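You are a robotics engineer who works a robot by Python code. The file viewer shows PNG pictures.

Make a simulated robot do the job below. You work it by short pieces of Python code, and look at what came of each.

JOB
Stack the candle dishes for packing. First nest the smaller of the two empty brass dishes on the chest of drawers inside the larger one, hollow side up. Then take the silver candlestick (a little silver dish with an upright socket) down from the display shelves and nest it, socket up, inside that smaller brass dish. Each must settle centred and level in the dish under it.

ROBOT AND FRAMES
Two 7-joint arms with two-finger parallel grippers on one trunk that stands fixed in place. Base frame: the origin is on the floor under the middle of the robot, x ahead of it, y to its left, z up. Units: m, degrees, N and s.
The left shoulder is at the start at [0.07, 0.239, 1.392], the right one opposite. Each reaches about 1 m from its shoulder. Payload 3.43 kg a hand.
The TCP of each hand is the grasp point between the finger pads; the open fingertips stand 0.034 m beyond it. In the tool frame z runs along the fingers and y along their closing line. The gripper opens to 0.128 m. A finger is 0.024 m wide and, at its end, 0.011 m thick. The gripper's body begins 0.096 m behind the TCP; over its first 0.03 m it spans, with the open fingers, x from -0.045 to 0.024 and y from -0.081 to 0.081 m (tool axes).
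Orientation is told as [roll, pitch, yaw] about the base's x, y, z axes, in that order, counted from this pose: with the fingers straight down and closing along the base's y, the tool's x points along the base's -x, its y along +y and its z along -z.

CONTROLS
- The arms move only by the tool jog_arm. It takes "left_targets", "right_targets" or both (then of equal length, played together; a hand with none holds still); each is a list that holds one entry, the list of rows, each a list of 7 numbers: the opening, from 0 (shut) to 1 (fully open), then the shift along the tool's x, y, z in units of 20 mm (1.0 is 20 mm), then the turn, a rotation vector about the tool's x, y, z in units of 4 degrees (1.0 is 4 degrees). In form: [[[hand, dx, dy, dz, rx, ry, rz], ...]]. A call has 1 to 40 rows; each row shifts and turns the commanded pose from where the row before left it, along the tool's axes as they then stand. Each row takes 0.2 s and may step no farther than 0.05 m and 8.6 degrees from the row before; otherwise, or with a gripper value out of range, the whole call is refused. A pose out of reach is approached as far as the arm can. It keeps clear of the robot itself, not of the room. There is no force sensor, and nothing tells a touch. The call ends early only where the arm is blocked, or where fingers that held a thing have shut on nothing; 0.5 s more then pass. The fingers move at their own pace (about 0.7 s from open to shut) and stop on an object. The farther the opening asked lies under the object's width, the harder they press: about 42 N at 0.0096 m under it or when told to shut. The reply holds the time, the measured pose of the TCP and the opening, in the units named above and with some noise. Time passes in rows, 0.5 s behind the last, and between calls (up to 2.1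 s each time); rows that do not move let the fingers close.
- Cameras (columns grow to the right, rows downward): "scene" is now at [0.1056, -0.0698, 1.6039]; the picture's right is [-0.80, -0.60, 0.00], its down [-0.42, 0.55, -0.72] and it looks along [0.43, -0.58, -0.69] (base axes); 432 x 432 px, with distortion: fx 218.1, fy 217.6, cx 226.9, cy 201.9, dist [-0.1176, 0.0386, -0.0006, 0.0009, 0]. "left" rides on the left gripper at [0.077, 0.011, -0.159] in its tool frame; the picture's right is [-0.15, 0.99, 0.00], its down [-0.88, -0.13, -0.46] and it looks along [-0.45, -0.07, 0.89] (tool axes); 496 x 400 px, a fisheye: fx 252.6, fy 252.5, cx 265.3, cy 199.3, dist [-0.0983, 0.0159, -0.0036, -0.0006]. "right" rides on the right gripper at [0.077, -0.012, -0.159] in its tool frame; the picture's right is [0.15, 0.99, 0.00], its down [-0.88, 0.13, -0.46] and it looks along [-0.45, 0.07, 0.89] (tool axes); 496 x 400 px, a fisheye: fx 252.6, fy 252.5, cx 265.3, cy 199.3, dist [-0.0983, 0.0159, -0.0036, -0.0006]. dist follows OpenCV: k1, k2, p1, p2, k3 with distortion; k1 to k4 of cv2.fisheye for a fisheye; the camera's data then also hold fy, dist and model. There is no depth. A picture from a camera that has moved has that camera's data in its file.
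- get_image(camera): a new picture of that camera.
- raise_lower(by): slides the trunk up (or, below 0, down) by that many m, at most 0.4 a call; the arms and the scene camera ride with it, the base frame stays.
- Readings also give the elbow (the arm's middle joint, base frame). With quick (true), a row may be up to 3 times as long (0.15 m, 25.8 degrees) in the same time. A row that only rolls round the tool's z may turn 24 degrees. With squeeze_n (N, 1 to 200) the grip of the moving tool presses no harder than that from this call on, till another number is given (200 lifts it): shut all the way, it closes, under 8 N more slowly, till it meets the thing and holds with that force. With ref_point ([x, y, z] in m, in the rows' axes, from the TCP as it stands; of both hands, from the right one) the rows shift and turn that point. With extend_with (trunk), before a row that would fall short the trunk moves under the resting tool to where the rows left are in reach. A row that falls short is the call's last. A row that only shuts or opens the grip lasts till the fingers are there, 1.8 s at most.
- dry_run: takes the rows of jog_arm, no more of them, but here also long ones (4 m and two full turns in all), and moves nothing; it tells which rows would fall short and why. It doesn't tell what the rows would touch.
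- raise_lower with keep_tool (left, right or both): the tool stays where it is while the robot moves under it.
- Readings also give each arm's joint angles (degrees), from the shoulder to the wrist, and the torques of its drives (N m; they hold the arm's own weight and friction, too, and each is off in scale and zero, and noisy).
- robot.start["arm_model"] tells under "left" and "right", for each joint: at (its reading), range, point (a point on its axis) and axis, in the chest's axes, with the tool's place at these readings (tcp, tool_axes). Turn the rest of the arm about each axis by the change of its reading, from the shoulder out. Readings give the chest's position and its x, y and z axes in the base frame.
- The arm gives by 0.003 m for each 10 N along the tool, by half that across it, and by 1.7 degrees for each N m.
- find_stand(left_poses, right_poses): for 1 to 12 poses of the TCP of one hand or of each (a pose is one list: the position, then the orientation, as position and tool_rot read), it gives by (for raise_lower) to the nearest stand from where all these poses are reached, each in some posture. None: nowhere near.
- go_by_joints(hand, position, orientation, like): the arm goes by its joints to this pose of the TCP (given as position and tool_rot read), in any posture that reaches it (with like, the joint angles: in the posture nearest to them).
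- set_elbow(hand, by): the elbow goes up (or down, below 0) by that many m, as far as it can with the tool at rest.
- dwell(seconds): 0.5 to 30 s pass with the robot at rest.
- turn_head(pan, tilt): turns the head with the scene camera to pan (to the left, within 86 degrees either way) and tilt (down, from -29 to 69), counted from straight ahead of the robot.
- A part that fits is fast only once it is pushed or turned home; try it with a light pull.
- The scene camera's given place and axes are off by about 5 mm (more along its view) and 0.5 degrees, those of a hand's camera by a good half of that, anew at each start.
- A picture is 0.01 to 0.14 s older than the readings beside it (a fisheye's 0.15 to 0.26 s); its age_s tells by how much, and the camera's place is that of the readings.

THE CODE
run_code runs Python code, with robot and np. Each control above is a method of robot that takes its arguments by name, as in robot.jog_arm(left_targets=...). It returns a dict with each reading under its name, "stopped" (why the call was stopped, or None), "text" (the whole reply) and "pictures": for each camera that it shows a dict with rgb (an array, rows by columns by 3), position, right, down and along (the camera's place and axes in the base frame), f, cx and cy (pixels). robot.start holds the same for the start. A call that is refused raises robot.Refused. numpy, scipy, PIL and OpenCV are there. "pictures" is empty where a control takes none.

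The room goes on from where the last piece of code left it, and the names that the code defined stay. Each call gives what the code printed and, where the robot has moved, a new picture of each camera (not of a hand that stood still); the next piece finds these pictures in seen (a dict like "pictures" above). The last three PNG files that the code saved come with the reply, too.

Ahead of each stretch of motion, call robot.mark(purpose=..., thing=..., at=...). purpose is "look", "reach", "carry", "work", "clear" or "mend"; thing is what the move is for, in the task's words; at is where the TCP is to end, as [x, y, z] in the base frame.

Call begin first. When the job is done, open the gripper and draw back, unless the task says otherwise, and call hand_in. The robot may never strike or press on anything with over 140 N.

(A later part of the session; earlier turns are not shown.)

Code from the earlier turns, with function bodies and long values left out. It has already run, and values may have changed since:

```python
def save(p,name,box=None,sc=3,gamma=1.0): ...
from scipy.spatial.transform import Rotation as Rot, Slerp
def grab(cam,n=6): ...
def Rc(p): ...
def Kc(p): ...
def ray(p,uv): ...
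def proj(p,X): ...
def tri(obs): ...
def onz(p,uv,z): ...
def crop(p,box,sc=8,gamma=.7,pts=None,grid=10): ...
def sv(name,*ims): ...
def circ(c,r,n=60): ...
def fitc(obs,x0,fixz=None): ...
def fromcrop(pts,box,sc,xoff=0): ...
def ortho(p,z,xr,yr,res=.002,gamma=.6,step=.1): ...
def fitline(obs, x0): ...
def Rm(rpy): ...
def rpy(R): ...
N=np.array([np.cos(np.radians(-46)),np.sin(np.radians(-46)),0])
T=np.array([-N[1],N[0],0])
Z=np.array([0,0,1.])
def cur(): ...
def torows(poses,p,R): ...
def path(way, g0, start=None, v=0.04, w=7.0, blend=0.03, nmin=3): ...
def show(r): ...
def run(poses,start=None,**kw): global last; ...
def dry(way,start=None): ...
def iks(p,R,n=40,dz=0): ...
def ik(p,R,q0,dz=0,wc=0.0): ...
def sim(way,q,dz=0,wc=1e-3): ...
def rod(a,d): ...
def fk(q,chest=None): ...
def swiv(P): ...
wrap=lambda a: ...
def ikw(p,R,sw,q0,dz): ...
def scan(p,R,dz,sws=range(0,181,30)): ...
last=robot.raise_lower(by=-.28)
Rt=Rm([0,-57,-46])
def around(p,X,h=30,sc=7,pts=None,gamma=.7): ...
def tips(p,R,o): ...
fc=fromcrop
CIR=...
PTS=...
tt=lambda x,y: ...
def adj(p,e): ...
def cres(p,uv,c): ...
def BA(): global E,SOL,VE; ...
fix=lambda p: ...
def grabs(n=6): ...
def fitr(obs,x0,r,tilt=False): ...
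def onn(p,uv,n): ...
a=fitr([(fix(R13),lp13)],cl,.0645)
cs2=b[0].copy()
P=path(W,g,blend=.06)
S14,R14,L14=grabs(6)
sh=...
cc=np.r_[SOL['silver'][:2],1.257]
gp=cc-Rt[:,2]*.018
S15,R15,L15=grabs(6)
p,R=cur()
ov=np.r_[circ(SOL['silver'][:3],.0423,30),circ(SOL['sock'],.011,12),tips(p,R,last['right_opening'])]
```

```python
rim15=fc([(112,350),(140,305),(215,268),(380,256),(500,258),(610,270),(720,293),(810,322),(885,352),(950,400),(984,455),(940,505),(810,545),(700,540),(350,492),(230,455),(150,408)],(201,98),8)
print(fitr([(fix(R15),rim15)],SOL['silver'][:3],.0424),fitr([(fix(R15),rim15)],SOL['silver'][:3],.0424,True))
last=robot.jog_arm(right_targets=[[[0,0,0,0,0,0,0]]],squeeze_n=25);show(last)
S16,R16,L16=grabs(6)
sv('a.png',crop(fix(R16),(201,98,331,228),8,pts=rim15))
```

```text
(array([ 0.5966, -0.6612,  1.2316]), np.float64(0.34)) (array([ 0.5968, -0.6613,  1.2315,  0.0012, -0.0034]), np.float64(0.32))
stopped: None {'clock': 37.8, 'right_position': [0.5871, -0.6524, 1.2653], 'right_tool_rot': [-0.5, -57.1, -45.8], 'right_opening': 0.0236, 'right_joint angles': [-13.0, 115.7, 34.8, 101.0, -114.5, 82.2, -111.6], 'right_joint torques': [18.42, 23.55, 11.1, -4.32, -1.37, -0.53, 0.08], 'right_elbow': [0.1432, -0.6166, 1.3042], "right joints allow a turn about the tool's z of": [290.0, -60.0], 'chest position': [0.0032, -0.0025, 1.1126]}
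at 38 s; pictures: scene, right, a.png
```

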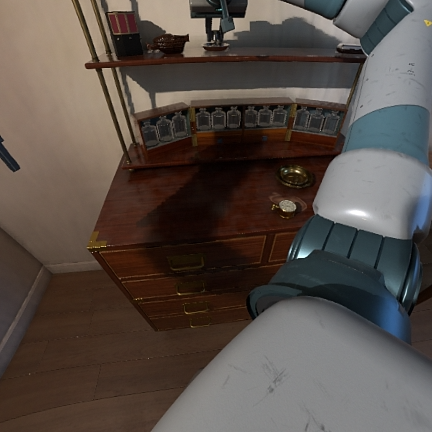

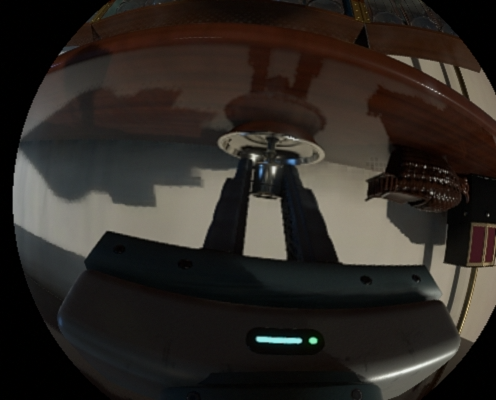

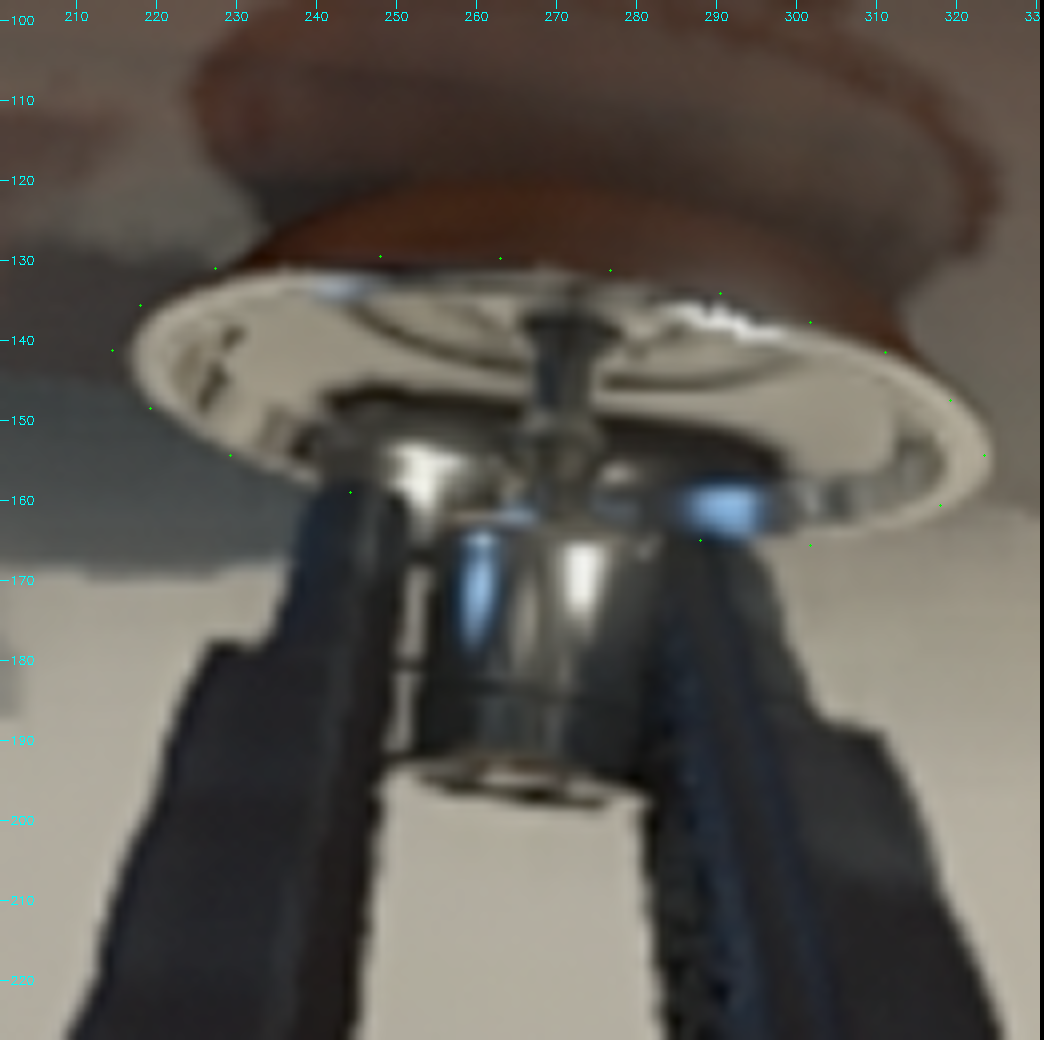

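```python
rim16=fc([(130,358),(158,310),(235,273),(380,270),(545,266),(720,297),(830,326),(905,362),(965,405),(995,455),(950,503),(830,535),(720,540),(250,461),(168,412)],(201,98),8)
p,R=cur();h=fitr([(fix(R16),rim16)],SOL['silver'][:3],.0424);print(h,fitr([(fix(R16),rim16)],SOL['silver'][:3],.0424,True))
hold=R.T@(h[0]-p);print(hold);Rg=R.copy()
Rz=lambda d:Rot.from_euler('z',d,degrees=True).as_matrix()
Rp=Rz(-69)@Rg
pl=np.array([cs2[0],cs2[1],.887])-Rp@hold;print(pl,rpy(Rp))
P=[(p+Z*.004,R,0),(p+Z*.011-N*.001,R,0)]+path([(p+Z*.02-N*.03,R,0),(p+Z*.02-N*.215,Rz(-8)@R,0),(pl+Z*.11-N*.015+T*.02,Rp,0),(pl+Z*.03,Rp,0)],0,start=(p+Z*.011-N*.001,R),v=.032,w=6,blend=.03)
for q,Q,_ in P:
    c=q+Q@hold;B=np.array([q+Q@[x,y,z] for x in(-.045,.03) for y in(-.1,.1) for z in(-.096,-.15)])
    print('%.3f %.3f body n %.3f z %.2f-%.2f'%(c@N,c[2]-.016,(B@N).max(),B[:,2].min(),B[:,2].max()))
dry(P+[(pl,Rp,0),(pl-Rp[:,2]*.08+Z*.06,Rp,.4)])
```

```text
(array([ 0.5979, -0.662 ,  1.2294]), np.float64(0.46)) (array([ 0.5976, -0.6617,  1.2295, -0.0007,  0.006 ]), np.float64(0.43))
[0.02231427 0.00132557 0.03158997]
[ 0.286692 -0.667377  0.9229  ] [  -0.5  -57.1 -114.8]
0.892 1.217 body n 0.821 z 1.30-1.39
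0.891 1.224 body n 0.820 z 1.30-1.40
0.881 1.227 body n 0.810 z 1.31-1.40
0.860 1.231 body n 0.791 z 1.31-1.40
0.829 1.233 body n 0.762 z 1.31-1.41
0.798 1.233 body n 0.733 z 1.31-1.41
0.767 1.233 body n 0.704 z 1.31-1.41
0.736 1.233 body n 0.675 z 1.31-1.41
0.704 1.233 body n 0.647 z 1.31-1.40
0.683 1.226 body n 0.630 z 1.30-1.40
0.677 1.207 body n 0.634 z 1.28-1.38
0.676 1.182 body n 0.645 z 1.26-1.35
0.676 1.158 body n 0.657 z 1.24-1.33
0.676 1.134 body n 0.669 z 1.21-1.31
0.675 1.110 body n 0.681 z 1.19-1.28
0.675 1.086 body n 0.693 z 1.16-1.26
0.674 1.061 body n 0.704 z 1.14-1.23
0.673 1.037 body n 0.715 z 1.12-1.21
0.672 1.013 body n 0.725 z 1.09-1.18
0.672 0.988 body n 0.735 z 1.07-1.16
0.674 0.961 body n 0.742 z 1.04-1.13
0.680 0.931 body n 0.748 z 1.01-1.10
0.684 0.911 body n 0.751 z 0.99-1.08
0.685 0.901 body n 0.753 z 0.98-1.07
every row is in reach
at 38 s; pictures: scene
```

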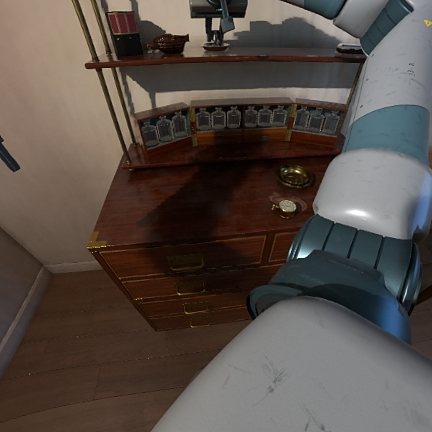

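```python
robot.mark(purpose='carry',thing='silver candlestick',at=list(pl))
run(P)
S17,R17,L17=grabs(6)
p,R=cur();c=p+R@hold;print(c)
ov=np.r_[circ(c,.0424,30),circ(cs2,.0469,30),circ(a[0],.0645,40)]
sv('a.png',around(fix(R17),cs2+Z*.025,85,6,ov,gamma=.6))
sv('b.png',around(fix(S17),cs2+Z*.02,30,14,ov,gamma=.6))
```

```text
stopped: None {'clock': 44.1, 'right_position': [0.2877, -0.6652, 0.9526], 'right_tool_rot': [-0.3, -57.0, -114.7], 'right_opening': 0.0236, 'right_joint angles': [-16.4, 124.8, -17.7, 130.8, -106.1, 95.2, -18.3], 'right_joint torques': [15.74, 21.77, 6.68, -2.48, -0.39, 0.69, 0.05], 'right_elbow': [0.1678, -0.5977, 1.3289], "right joints allow a turn about the tool's z of": [190.0, -160.0], 'chest position': [0.003, -0.0024, 1.1128]}
err [ 1.   2.2 -0.3]
[ 0.28275936 -0.67871807  0.916677  ]
(np.int64(184), np.int64(56), np.int64(354), np.int64(226))
(np.int64(265), np.int64(140), np.int64(325), np.int64(200))
at 44 s; pictures: scene, right, a.png, b.png
```

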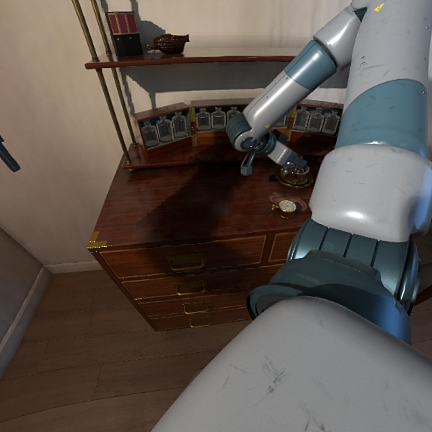

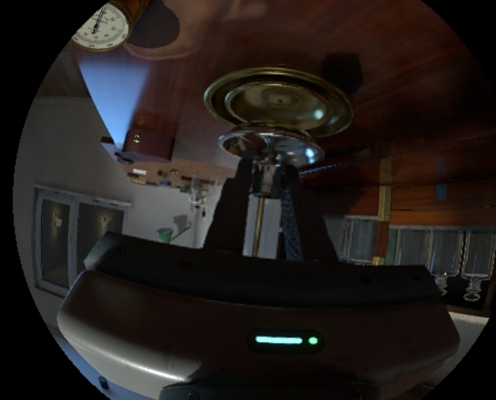

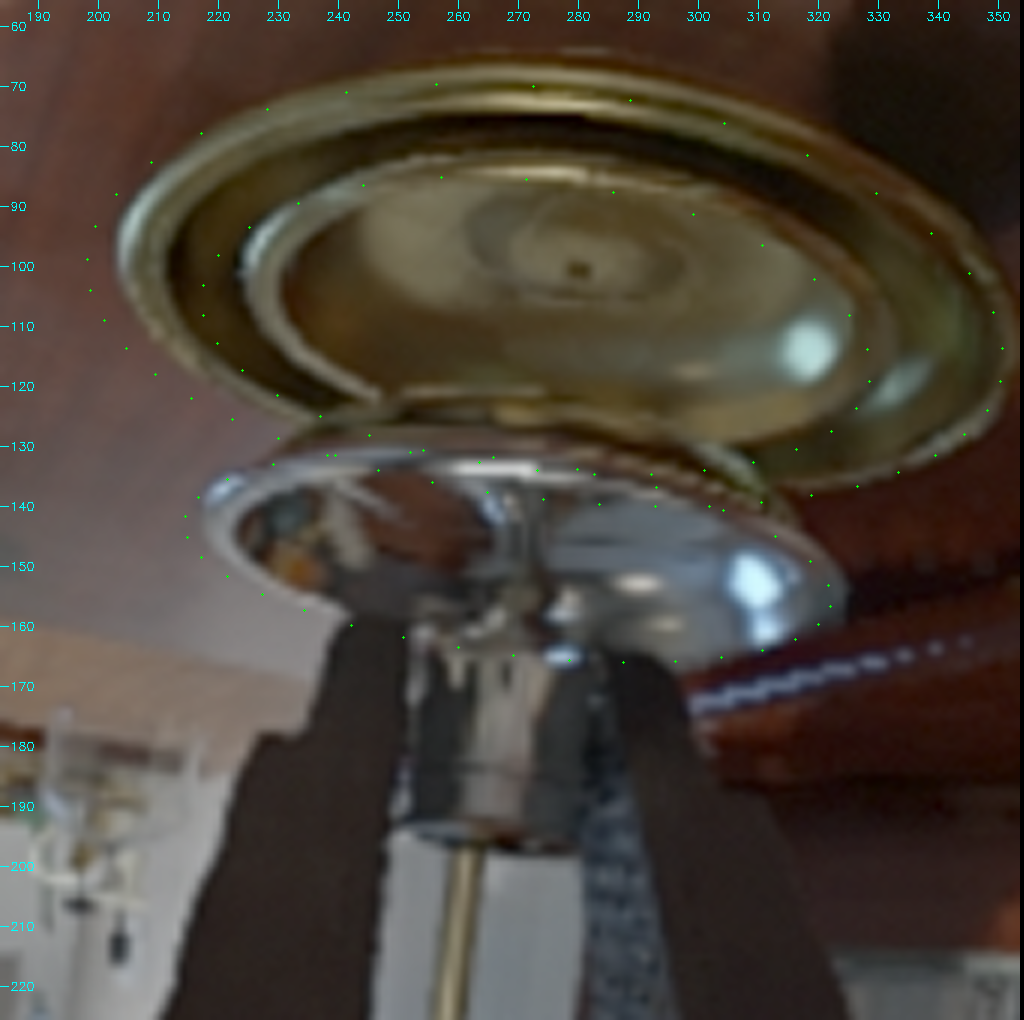

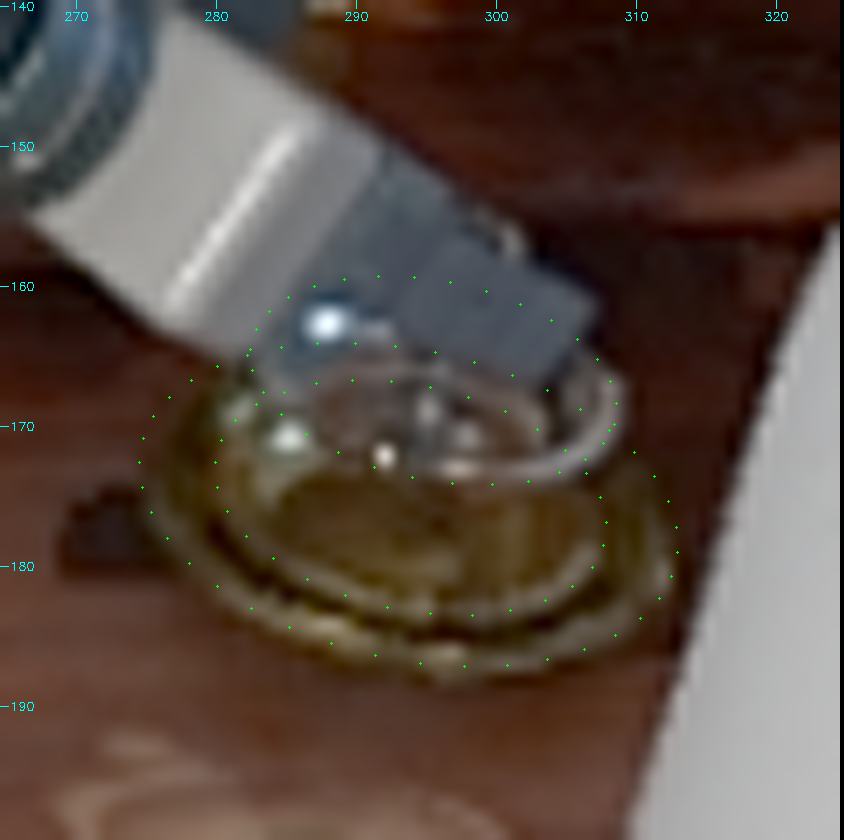

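```python
B=(184,56)
l17=fc([(114,260),(135,200),(200,142),(300,95),(420,68),(540,62),(660,78),(790,120),(900,185),(980,260),(1020,345),(995,420),(930,464),(850,487),(290,420),(200,372),(140,318)],B,6)
s17=fc([(240,275),(260,222),(320,182),(400,158),(500,150),(600,158),(700,180),(800,226),(870,285),(894,340),(865,398),(790,440),(330,392),(270,345)],B,6)
c17=fc([(200,515),(220,482),(280,459),(350,449),(420,447),(520,454),(650,473),(750,510),(815,550),(850,597),(825,635),(770,652),(710,659),(320,605),(260,580),(218,548)],B,6)
F=fix(R17)
for nm,pts_,r_,x_ in(('large',l17,.0645,cs2),('small',s17,.0469,cs2),('silver',c17,.0424,c)):
    print(nm,fitr([(F,pts_)],x_,r_),fitr([(F,pts_)],x_,r_,True))
fl=fitr([(F,l17)],cs2,.0645)[0];fs=fitr([(F,s17)],cs2,.0469)[0];fcn=fitr([(F,c17)],c,.0424)[0]
ov=np.r_[circ(fcn,.0424,40),circ(fs,.0469,40),circ(fl,.0645,50)]
sv('a.png',crop(F,(195,55,365,175),8,.55,pts=proj(F,ov)))
G=fix(S17);B2=(265,140)
sS=fc([(218,450),(232,515),(275,560),(345,598),(430,617),(500,616),(560,597),(600,560),(605,525)],B2,14)
cS=fc([(250,360),(275,410),(340,455),(410,477),(490,486),(560,476),(605,448),(624,405),(600,357)],B2,14)
print('scene',fitc([(G,sS)],list(fs)+[.0469],fixz=fs[2]),fitc([(G,cS)],list(fcn)+[.0424],fixz=fcn[2]))
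sv('b.png',around(G,cs2+Z*.02,30,14,ov,gamma=.6))
```

```text
large (array([ 0.2854, -0.6832,  0.878 ]), np.float64(0.88)) (array([ 0.2846, -0.6847,  0.8776, -0.0227, -0.005 ]), np.float64(0.63))
small (array([ 0.2847, -0.6832,  0.8773]), np.float64(0.41)) (array([ 0.2842, -0.6846,  0.8769, -0.0165,  0.0059]), np.float64(0.27))
silver (array([ 0.2854, -0.6783,  0.9163]), np.float64(0.47)) (array([ 0.2854, -0.6781,  0.9163, -0.0027, -0.0134]), np.float64(0.23))
scene (array([ 0.2827, -0.6866,  0.8772,  0.0472]), np.float64(0.09)) (array([ 0.2825, -0.6798,  0.9254,  0.0433]), np.float64(0.07))
(np.int64(265), np.int64(140), np.int64(325), np.int64(200))
at 44 s; pictures: a.png, b.png
```

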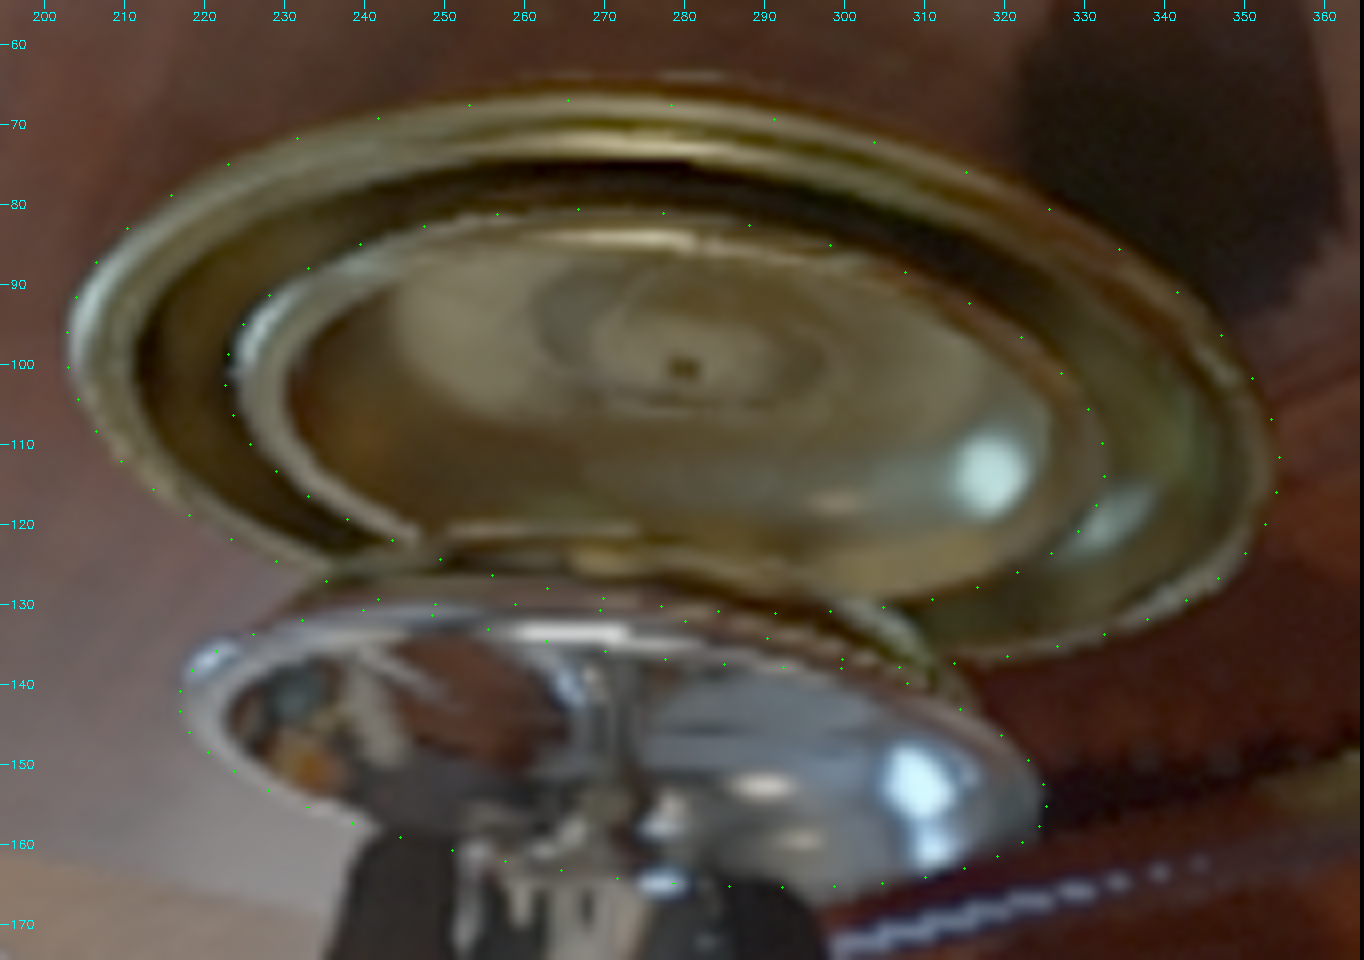

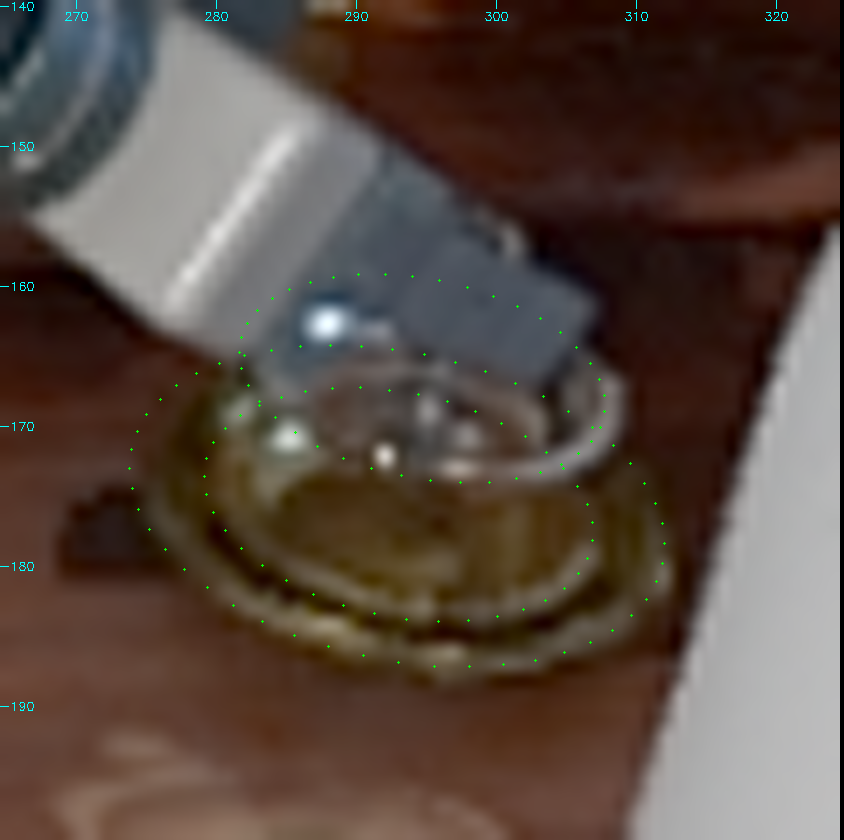

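```python
p,R=cur();d=np.array([-.0006,-.0055,0])
robot.mark(purpose='carry',thing='silver candlestick',at=list(p+d-Z*.034))
run(path([(p+d-Z*.016,R,0),(p+d-Z*.030,R,0)],0,v=.008,blend=.006))
S18,R18,L18=grabs(6)
p2,R2_=cur();F=fix(R18)
ov=np.r_[circ(p2+R2_@R.T@(fcn-p),.0424,40),circ(fs,.0469,40),circ(fl,.0645,50)]
sv('a.png',crop(F,(185,90,355,205),8,.55,pts=proj(F,ov)))
sv('b.png',around(fix(S18),cs2,26,16,None,gamma=.6))
```

```text
stopped: None {'clock': 46.0, 'right_position': [0.2886, -0.67, 0.9226], 'right_tool_rot': [-0.2, -57.0, -114.8], 'right_opening': 0.0236, 'right_joint angles': [-20.8, 122.3, -16.7, 129.6, -108.9, 94.9, -16.1], 'right_joint torques': [14.81, 20.87, 6.67, -1.11, -0.42, 0.8, 0.15], 'right_elbow': [0.177, -0.6074, 1.3057], "right joints allow a turn about the tool's z of": [190.0, -160.0], 'chest position': [0.003, -0.0024, 1.1128]}
err [1.5 0.7 0. ]
(np.int64(268), np.int64(149), np.int64(320), np.int64(201))
at 46 s; pictures: scene, right, a.png, b.png
```

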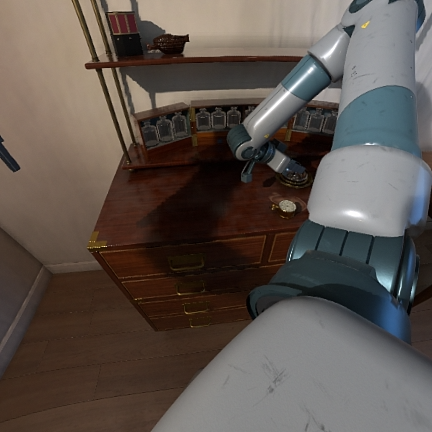

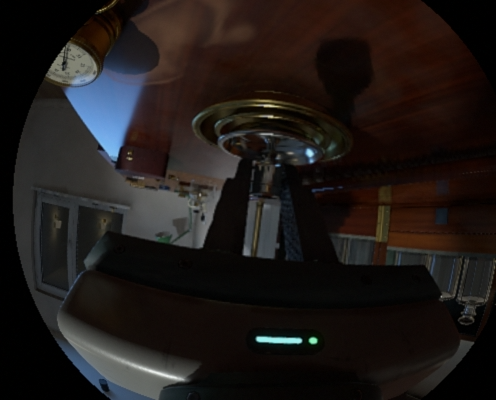

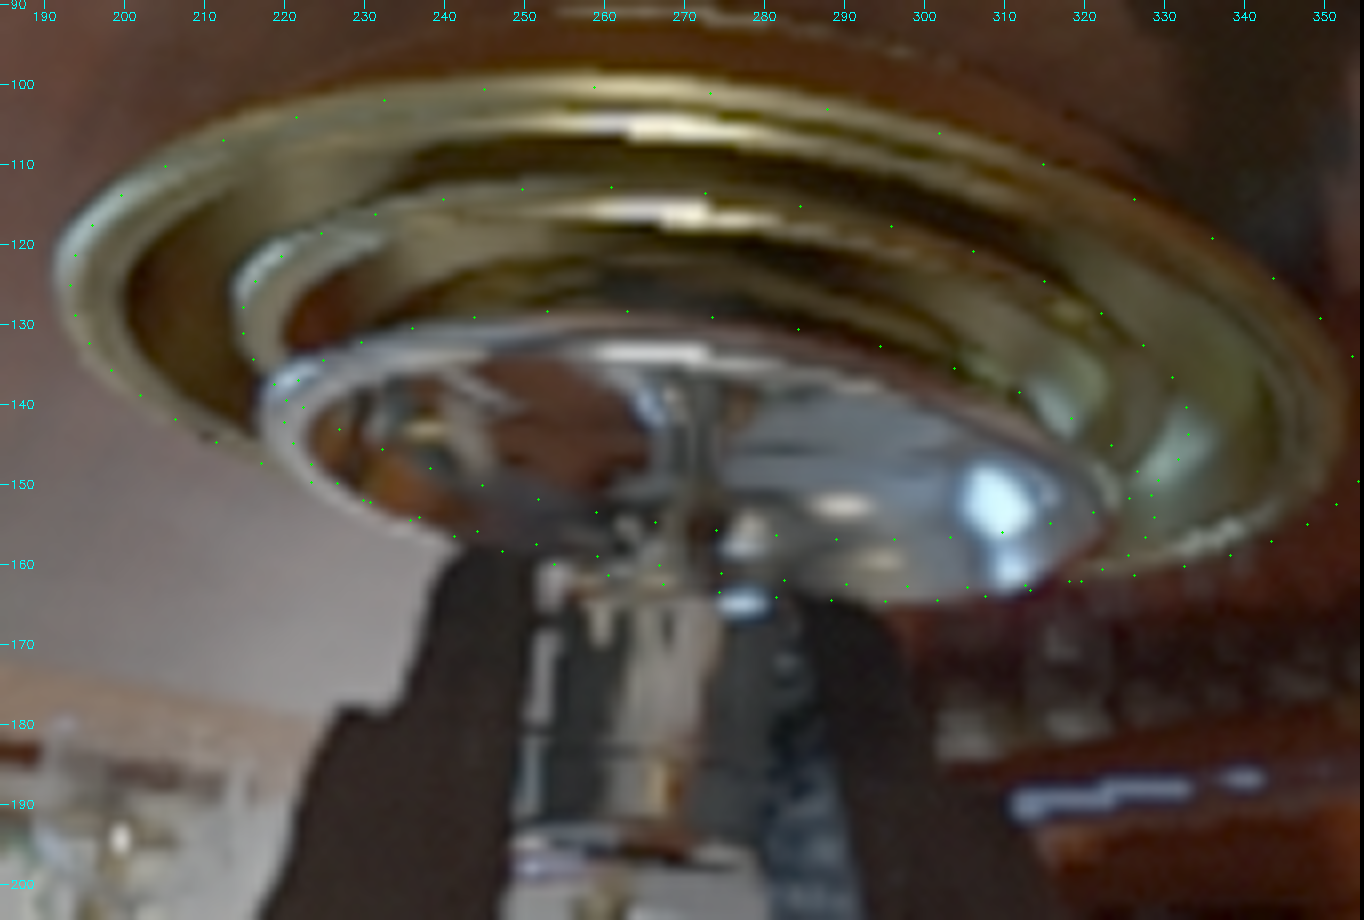

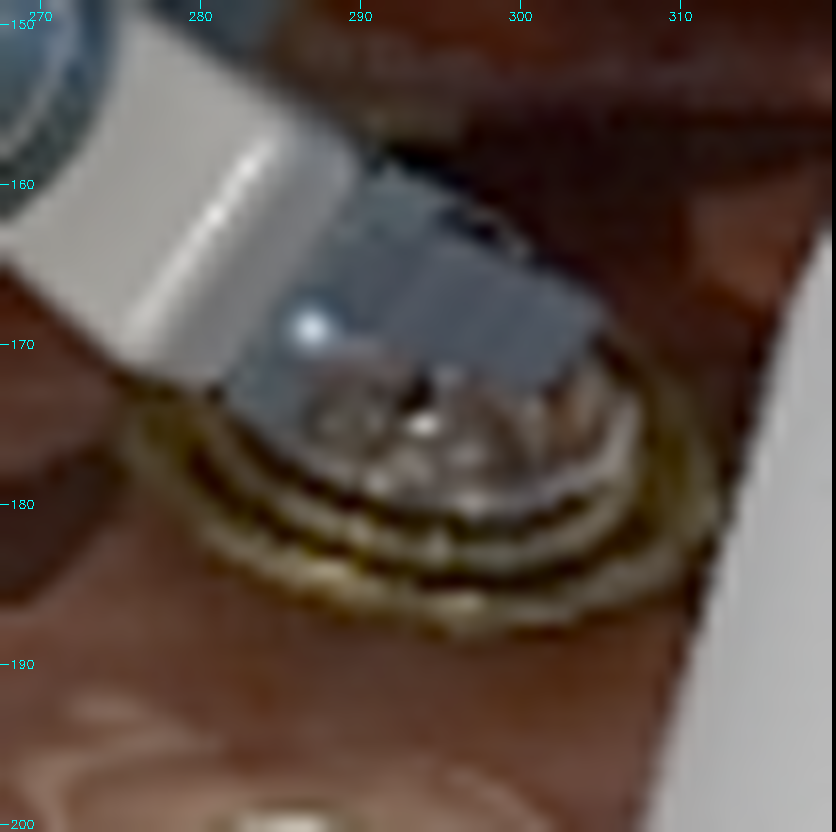

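```python
B=(185,90)
l18=fc([(50,270),(75,208),(150,157),(260,107),(400,78),(540,70),(680,75),(830,100),(960,130),(1080,180),(1200,240),(1300,320),(1345,420),(1310,495),(1235,540),(1130,574),(210,440),(130,390),(72,330)],B,8)
s18=fc([(230,295),(250,255),(320,222),(420,194),(520,180),(640,187),(780,203),(900,226),(1000,262),(1090,305),(1150,370),(245,355)],B,8)
for nm,pts_,r_,x_ in(('large',l18,.0645,cs2),('small',s18,.0469,cs2),('silver',c17,.0424,c)):
    print(nm,fitr([(F,pts_)],x_,r_))
G=fix(S18);B2=(268,149)
sS=fc([(200,400),(215,455),(270,505),(340,545),(430,568),(510,567),(580,545),(625,505),(635,470)],B2,16)
cS=fc([(222,385),(255,430),(320,472),(400,505),(480,517),(560,505),(615,475),(638,425),(615,355)],B2,16)
print('scene',fitc([(G,sS)],list(fs)+[.0469],fixz=.8775),fitc([(G,cS)],list(fcn)+[.0424],fixz=.8875))
```

```text
large (array([ 0.2828, -0.6828,  0.8769]), np.float64(0.56))
small (array([ 0.2828, -0.6832,  0.8765]), np.float64(0.42))
silver (array([ 0.2836, -0.6834,  0.8872]), np.float64(0.49))
scene (array([ 0.2819, -0.6826,  0.8771,  0.0458]), np.float64(0.08)) (array([ 0.2831, -0.6863,  0.9163,  0.0443]), np.float64(0.13))
at 46 s; pictures: none, as the robot has not moved
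```

```python
p,R=cur();d=np.array([-.0008,.0005,-.0065])
robot.mark(purpose='carry',thing='silver candlestick',at=list(p+d))
run([(p+d*u,R,0) for u in(.3,.65,.9,1)])
S19,R19,L19=grabs(6);F=fix(R19)
sv('a.png',crop(F,(185,90,355,205),8,.55,pts=c17))
sv('b.png',around(fix(S19),cs2,26,16,None,gamma=.6))
```

```text
stopped: None {'clock': 46.9, 'right_position': [0.2862, -0.67, 0.9154], 'right_tool_rot': [-0.3, -57.0, -114.7], 'right_opening': 0.0236, 'right_joint angles': [-21.9, 121.7, -16.3, 129.6, -109.5, 94.9, -15.4], 'right_joint torques': [15.07, 20.84, 6.79, -0.89, -0.46, 0.72, 0.12], 'right_elbow': [0.1817, -0.6076, 1.301], "right joints allow a turn about the tool's z of": [190.0, -160.0], 'chest position': [0.003, -0.0024, 1.1128]}
err [-1.6 -0.5 -0.7]
(np.int64(268), np.int64(149), np.int64(320), np.int64(201))
at 47 s; pictures: scene, right, a.png, b.png
```

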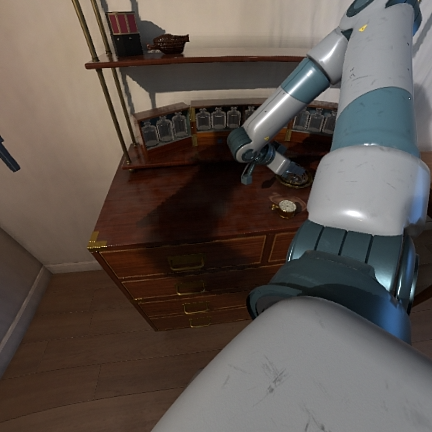

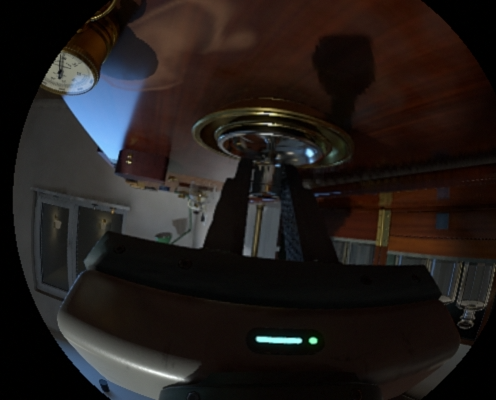

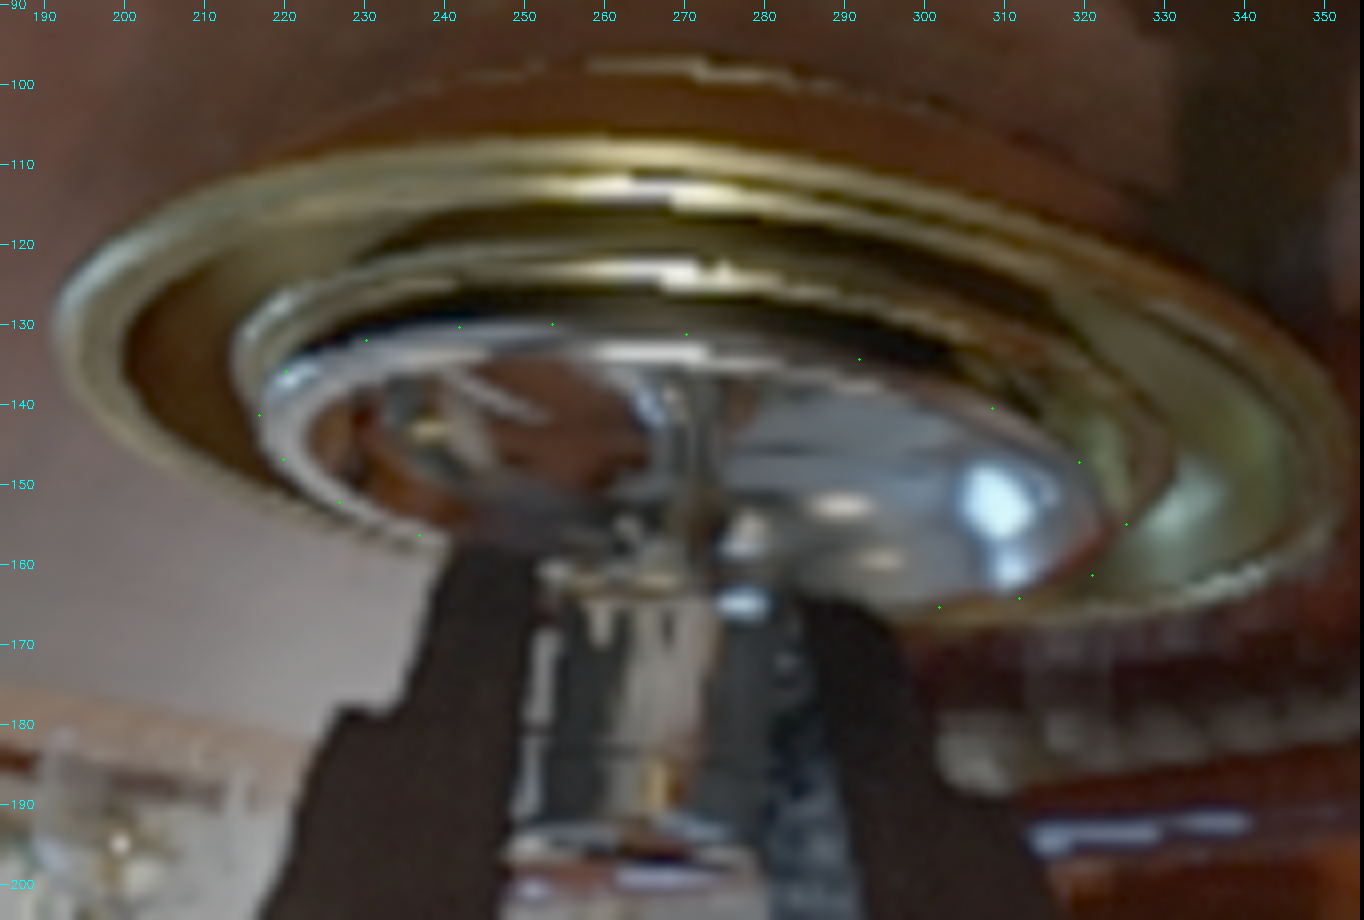

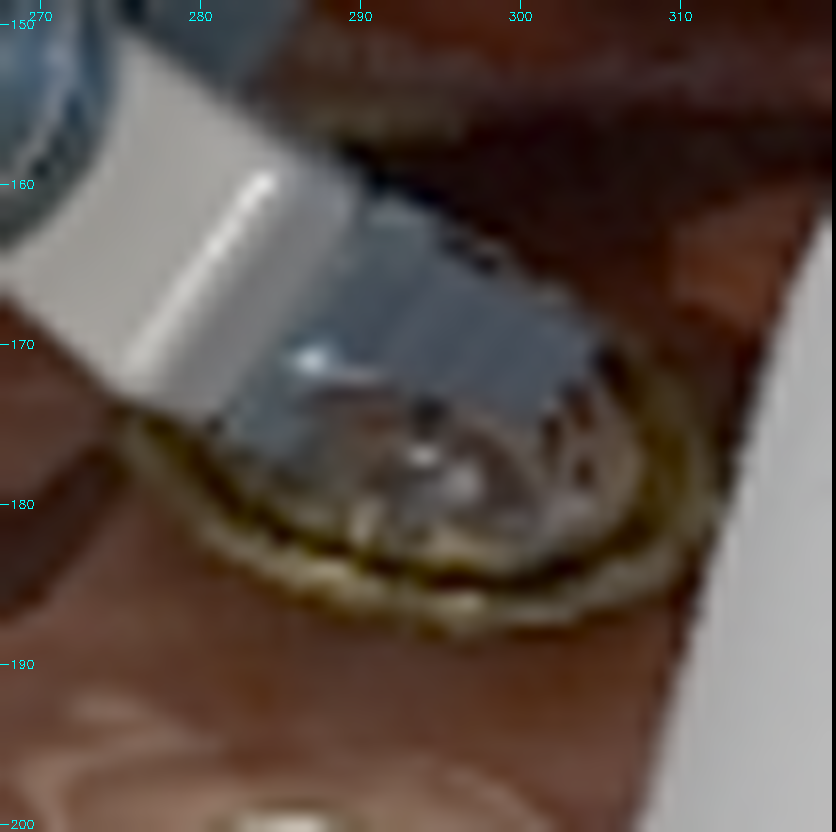

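```python
p,R=cur();out=p-R[:,2]*.07+Z*.09
robot.mark(purpose='clear',thing='silver candlestick',at=list(out))
last=robot.jog_arm(right_targets=[[[.4,0,0,0,0,0,0]]]);show(last)
S20,R20,L20=grabs(6);F=fix(R20)
sv('a.png',crop(F,(185,90,355,205),8,.55,pts=c17))
P=path([(p-R[:,2]*.03+Z*.012,R,.45),(out,R,1)],.4,v=.025);dry(P)
```

```text
stopped: None {'clock': 47.4, 'right_position': [0.2858, -0.6703, 0.9155], 'right_tool_rot': [-0.5, -56.9, -114.6], 'right_opening': 0.0515, 'right_joint angles': [-21.8, 121.6, -16.5, 129.6, -109.6, 94.9, -15.4], 'right_joint torques': [15.67, 20.6, 6.33, -1.16, -0.29, 0.57, 0.06], 'right_elbow': [0.1817, -0.6076, 1.301], "right joints allow a turn about the tool's z of": [190.0, -160.0], 'chest position': [0.003, -0.0023, 1.1129]}
every row is in reach
at 47 s; pictures: scene, right, a.png
```

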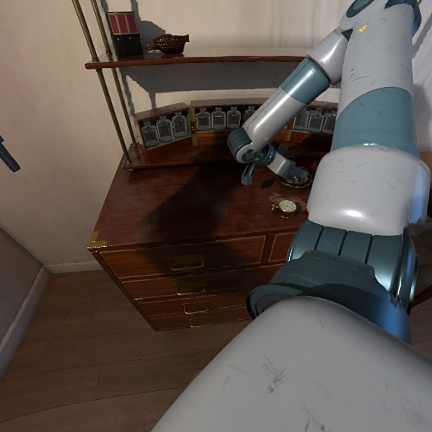

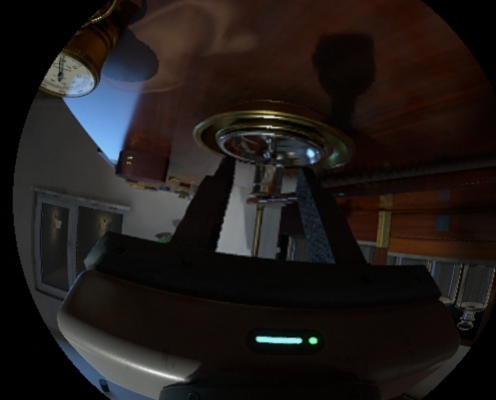

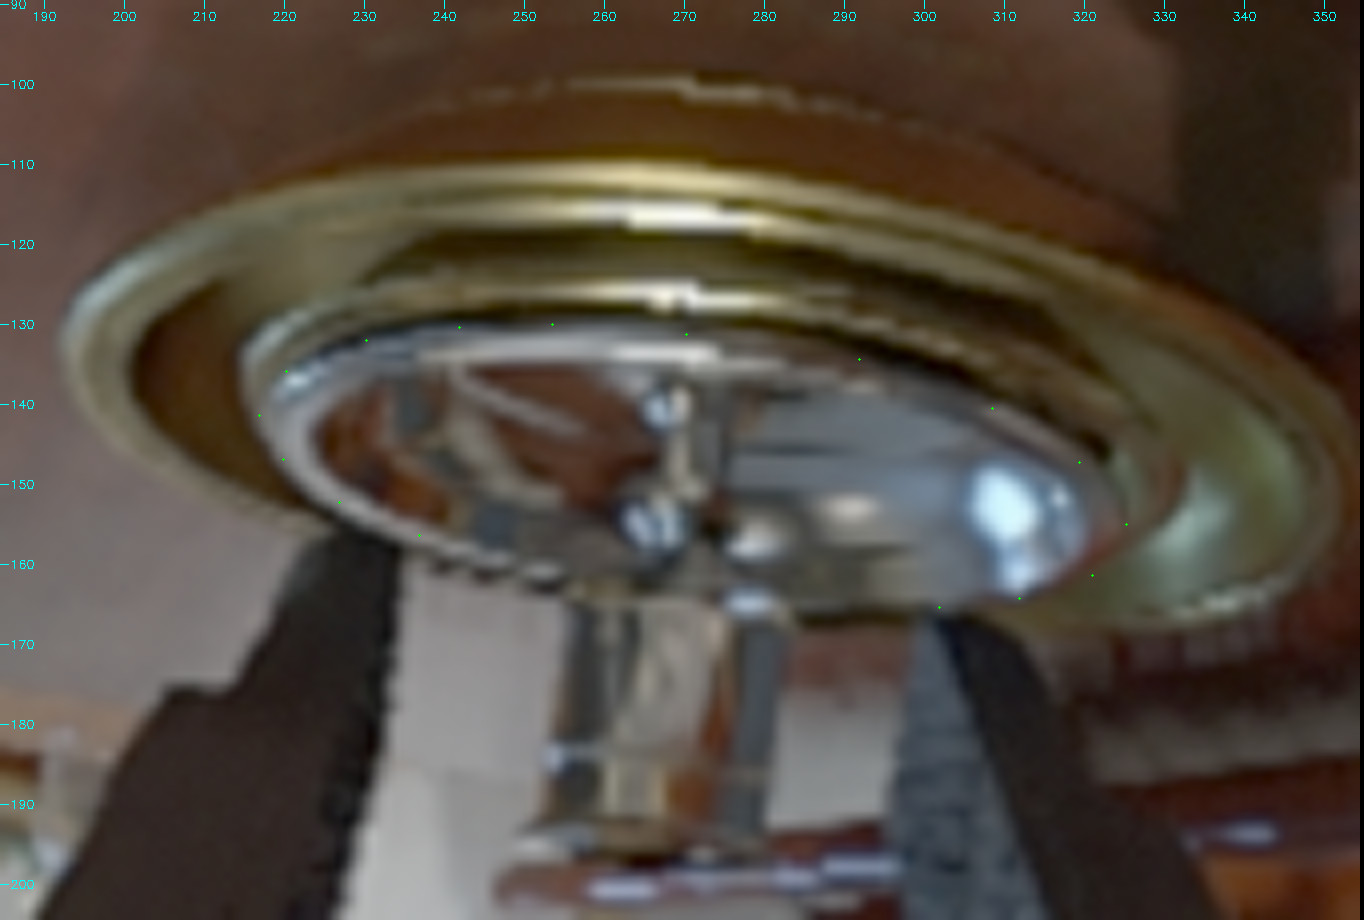

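```python
p,R=cur();out=p-R[:,2]*.07+Z*.09-N*.03
robot.mark(purpose='clear',thing='silver candlestick',at=list(out))
run(path([(p-R[:,2]*.035+Z*.02,R,.45),(out,R,1)],.4,v=.025,blend=.015))
S21,R21,L21=grabs(10);F=fix(R21)
sv('a.png',around(F,cs2,70,8,None,gamma=.55))
sv('b.png',around(fix(S21),cs2,26,16,None,gamma=.6))
sv('c.png',crop(S21,(80,0,432,260),3.5,grid=50))
```

```text
stopped: None {'clock': 49.7, 'right_position': [0.2925, -0.595, 1.044], 'right_tool_rot': [0.1, -56.6, -115.1], 'right_opening': 0.1281, 'right_joint angles': [-10.0, 132.5, -6.7, 136.6, -90.2, 101.8, -19.0], 'right_joint torques': [13.41, 18.86, 6.86, -3.8, -0.28, 0.65, 0.06], 'right_elbow': [0.154, -0.5591, 1.3901], "right joints allow a turn about the tool's z of": [190.0, -150.0], 'chest position': [0.0029, -0.002, 1.1128]}
err [2.6 0.7 0.3]
(np.int64(227), np.int64(6), np.int64(367), np.int64(146))
(np.int64(268), np.int64(149), np.int64(320), np.int64(201))
at 50 s; pictures: scene, right, a.png, b.png, c.png
```

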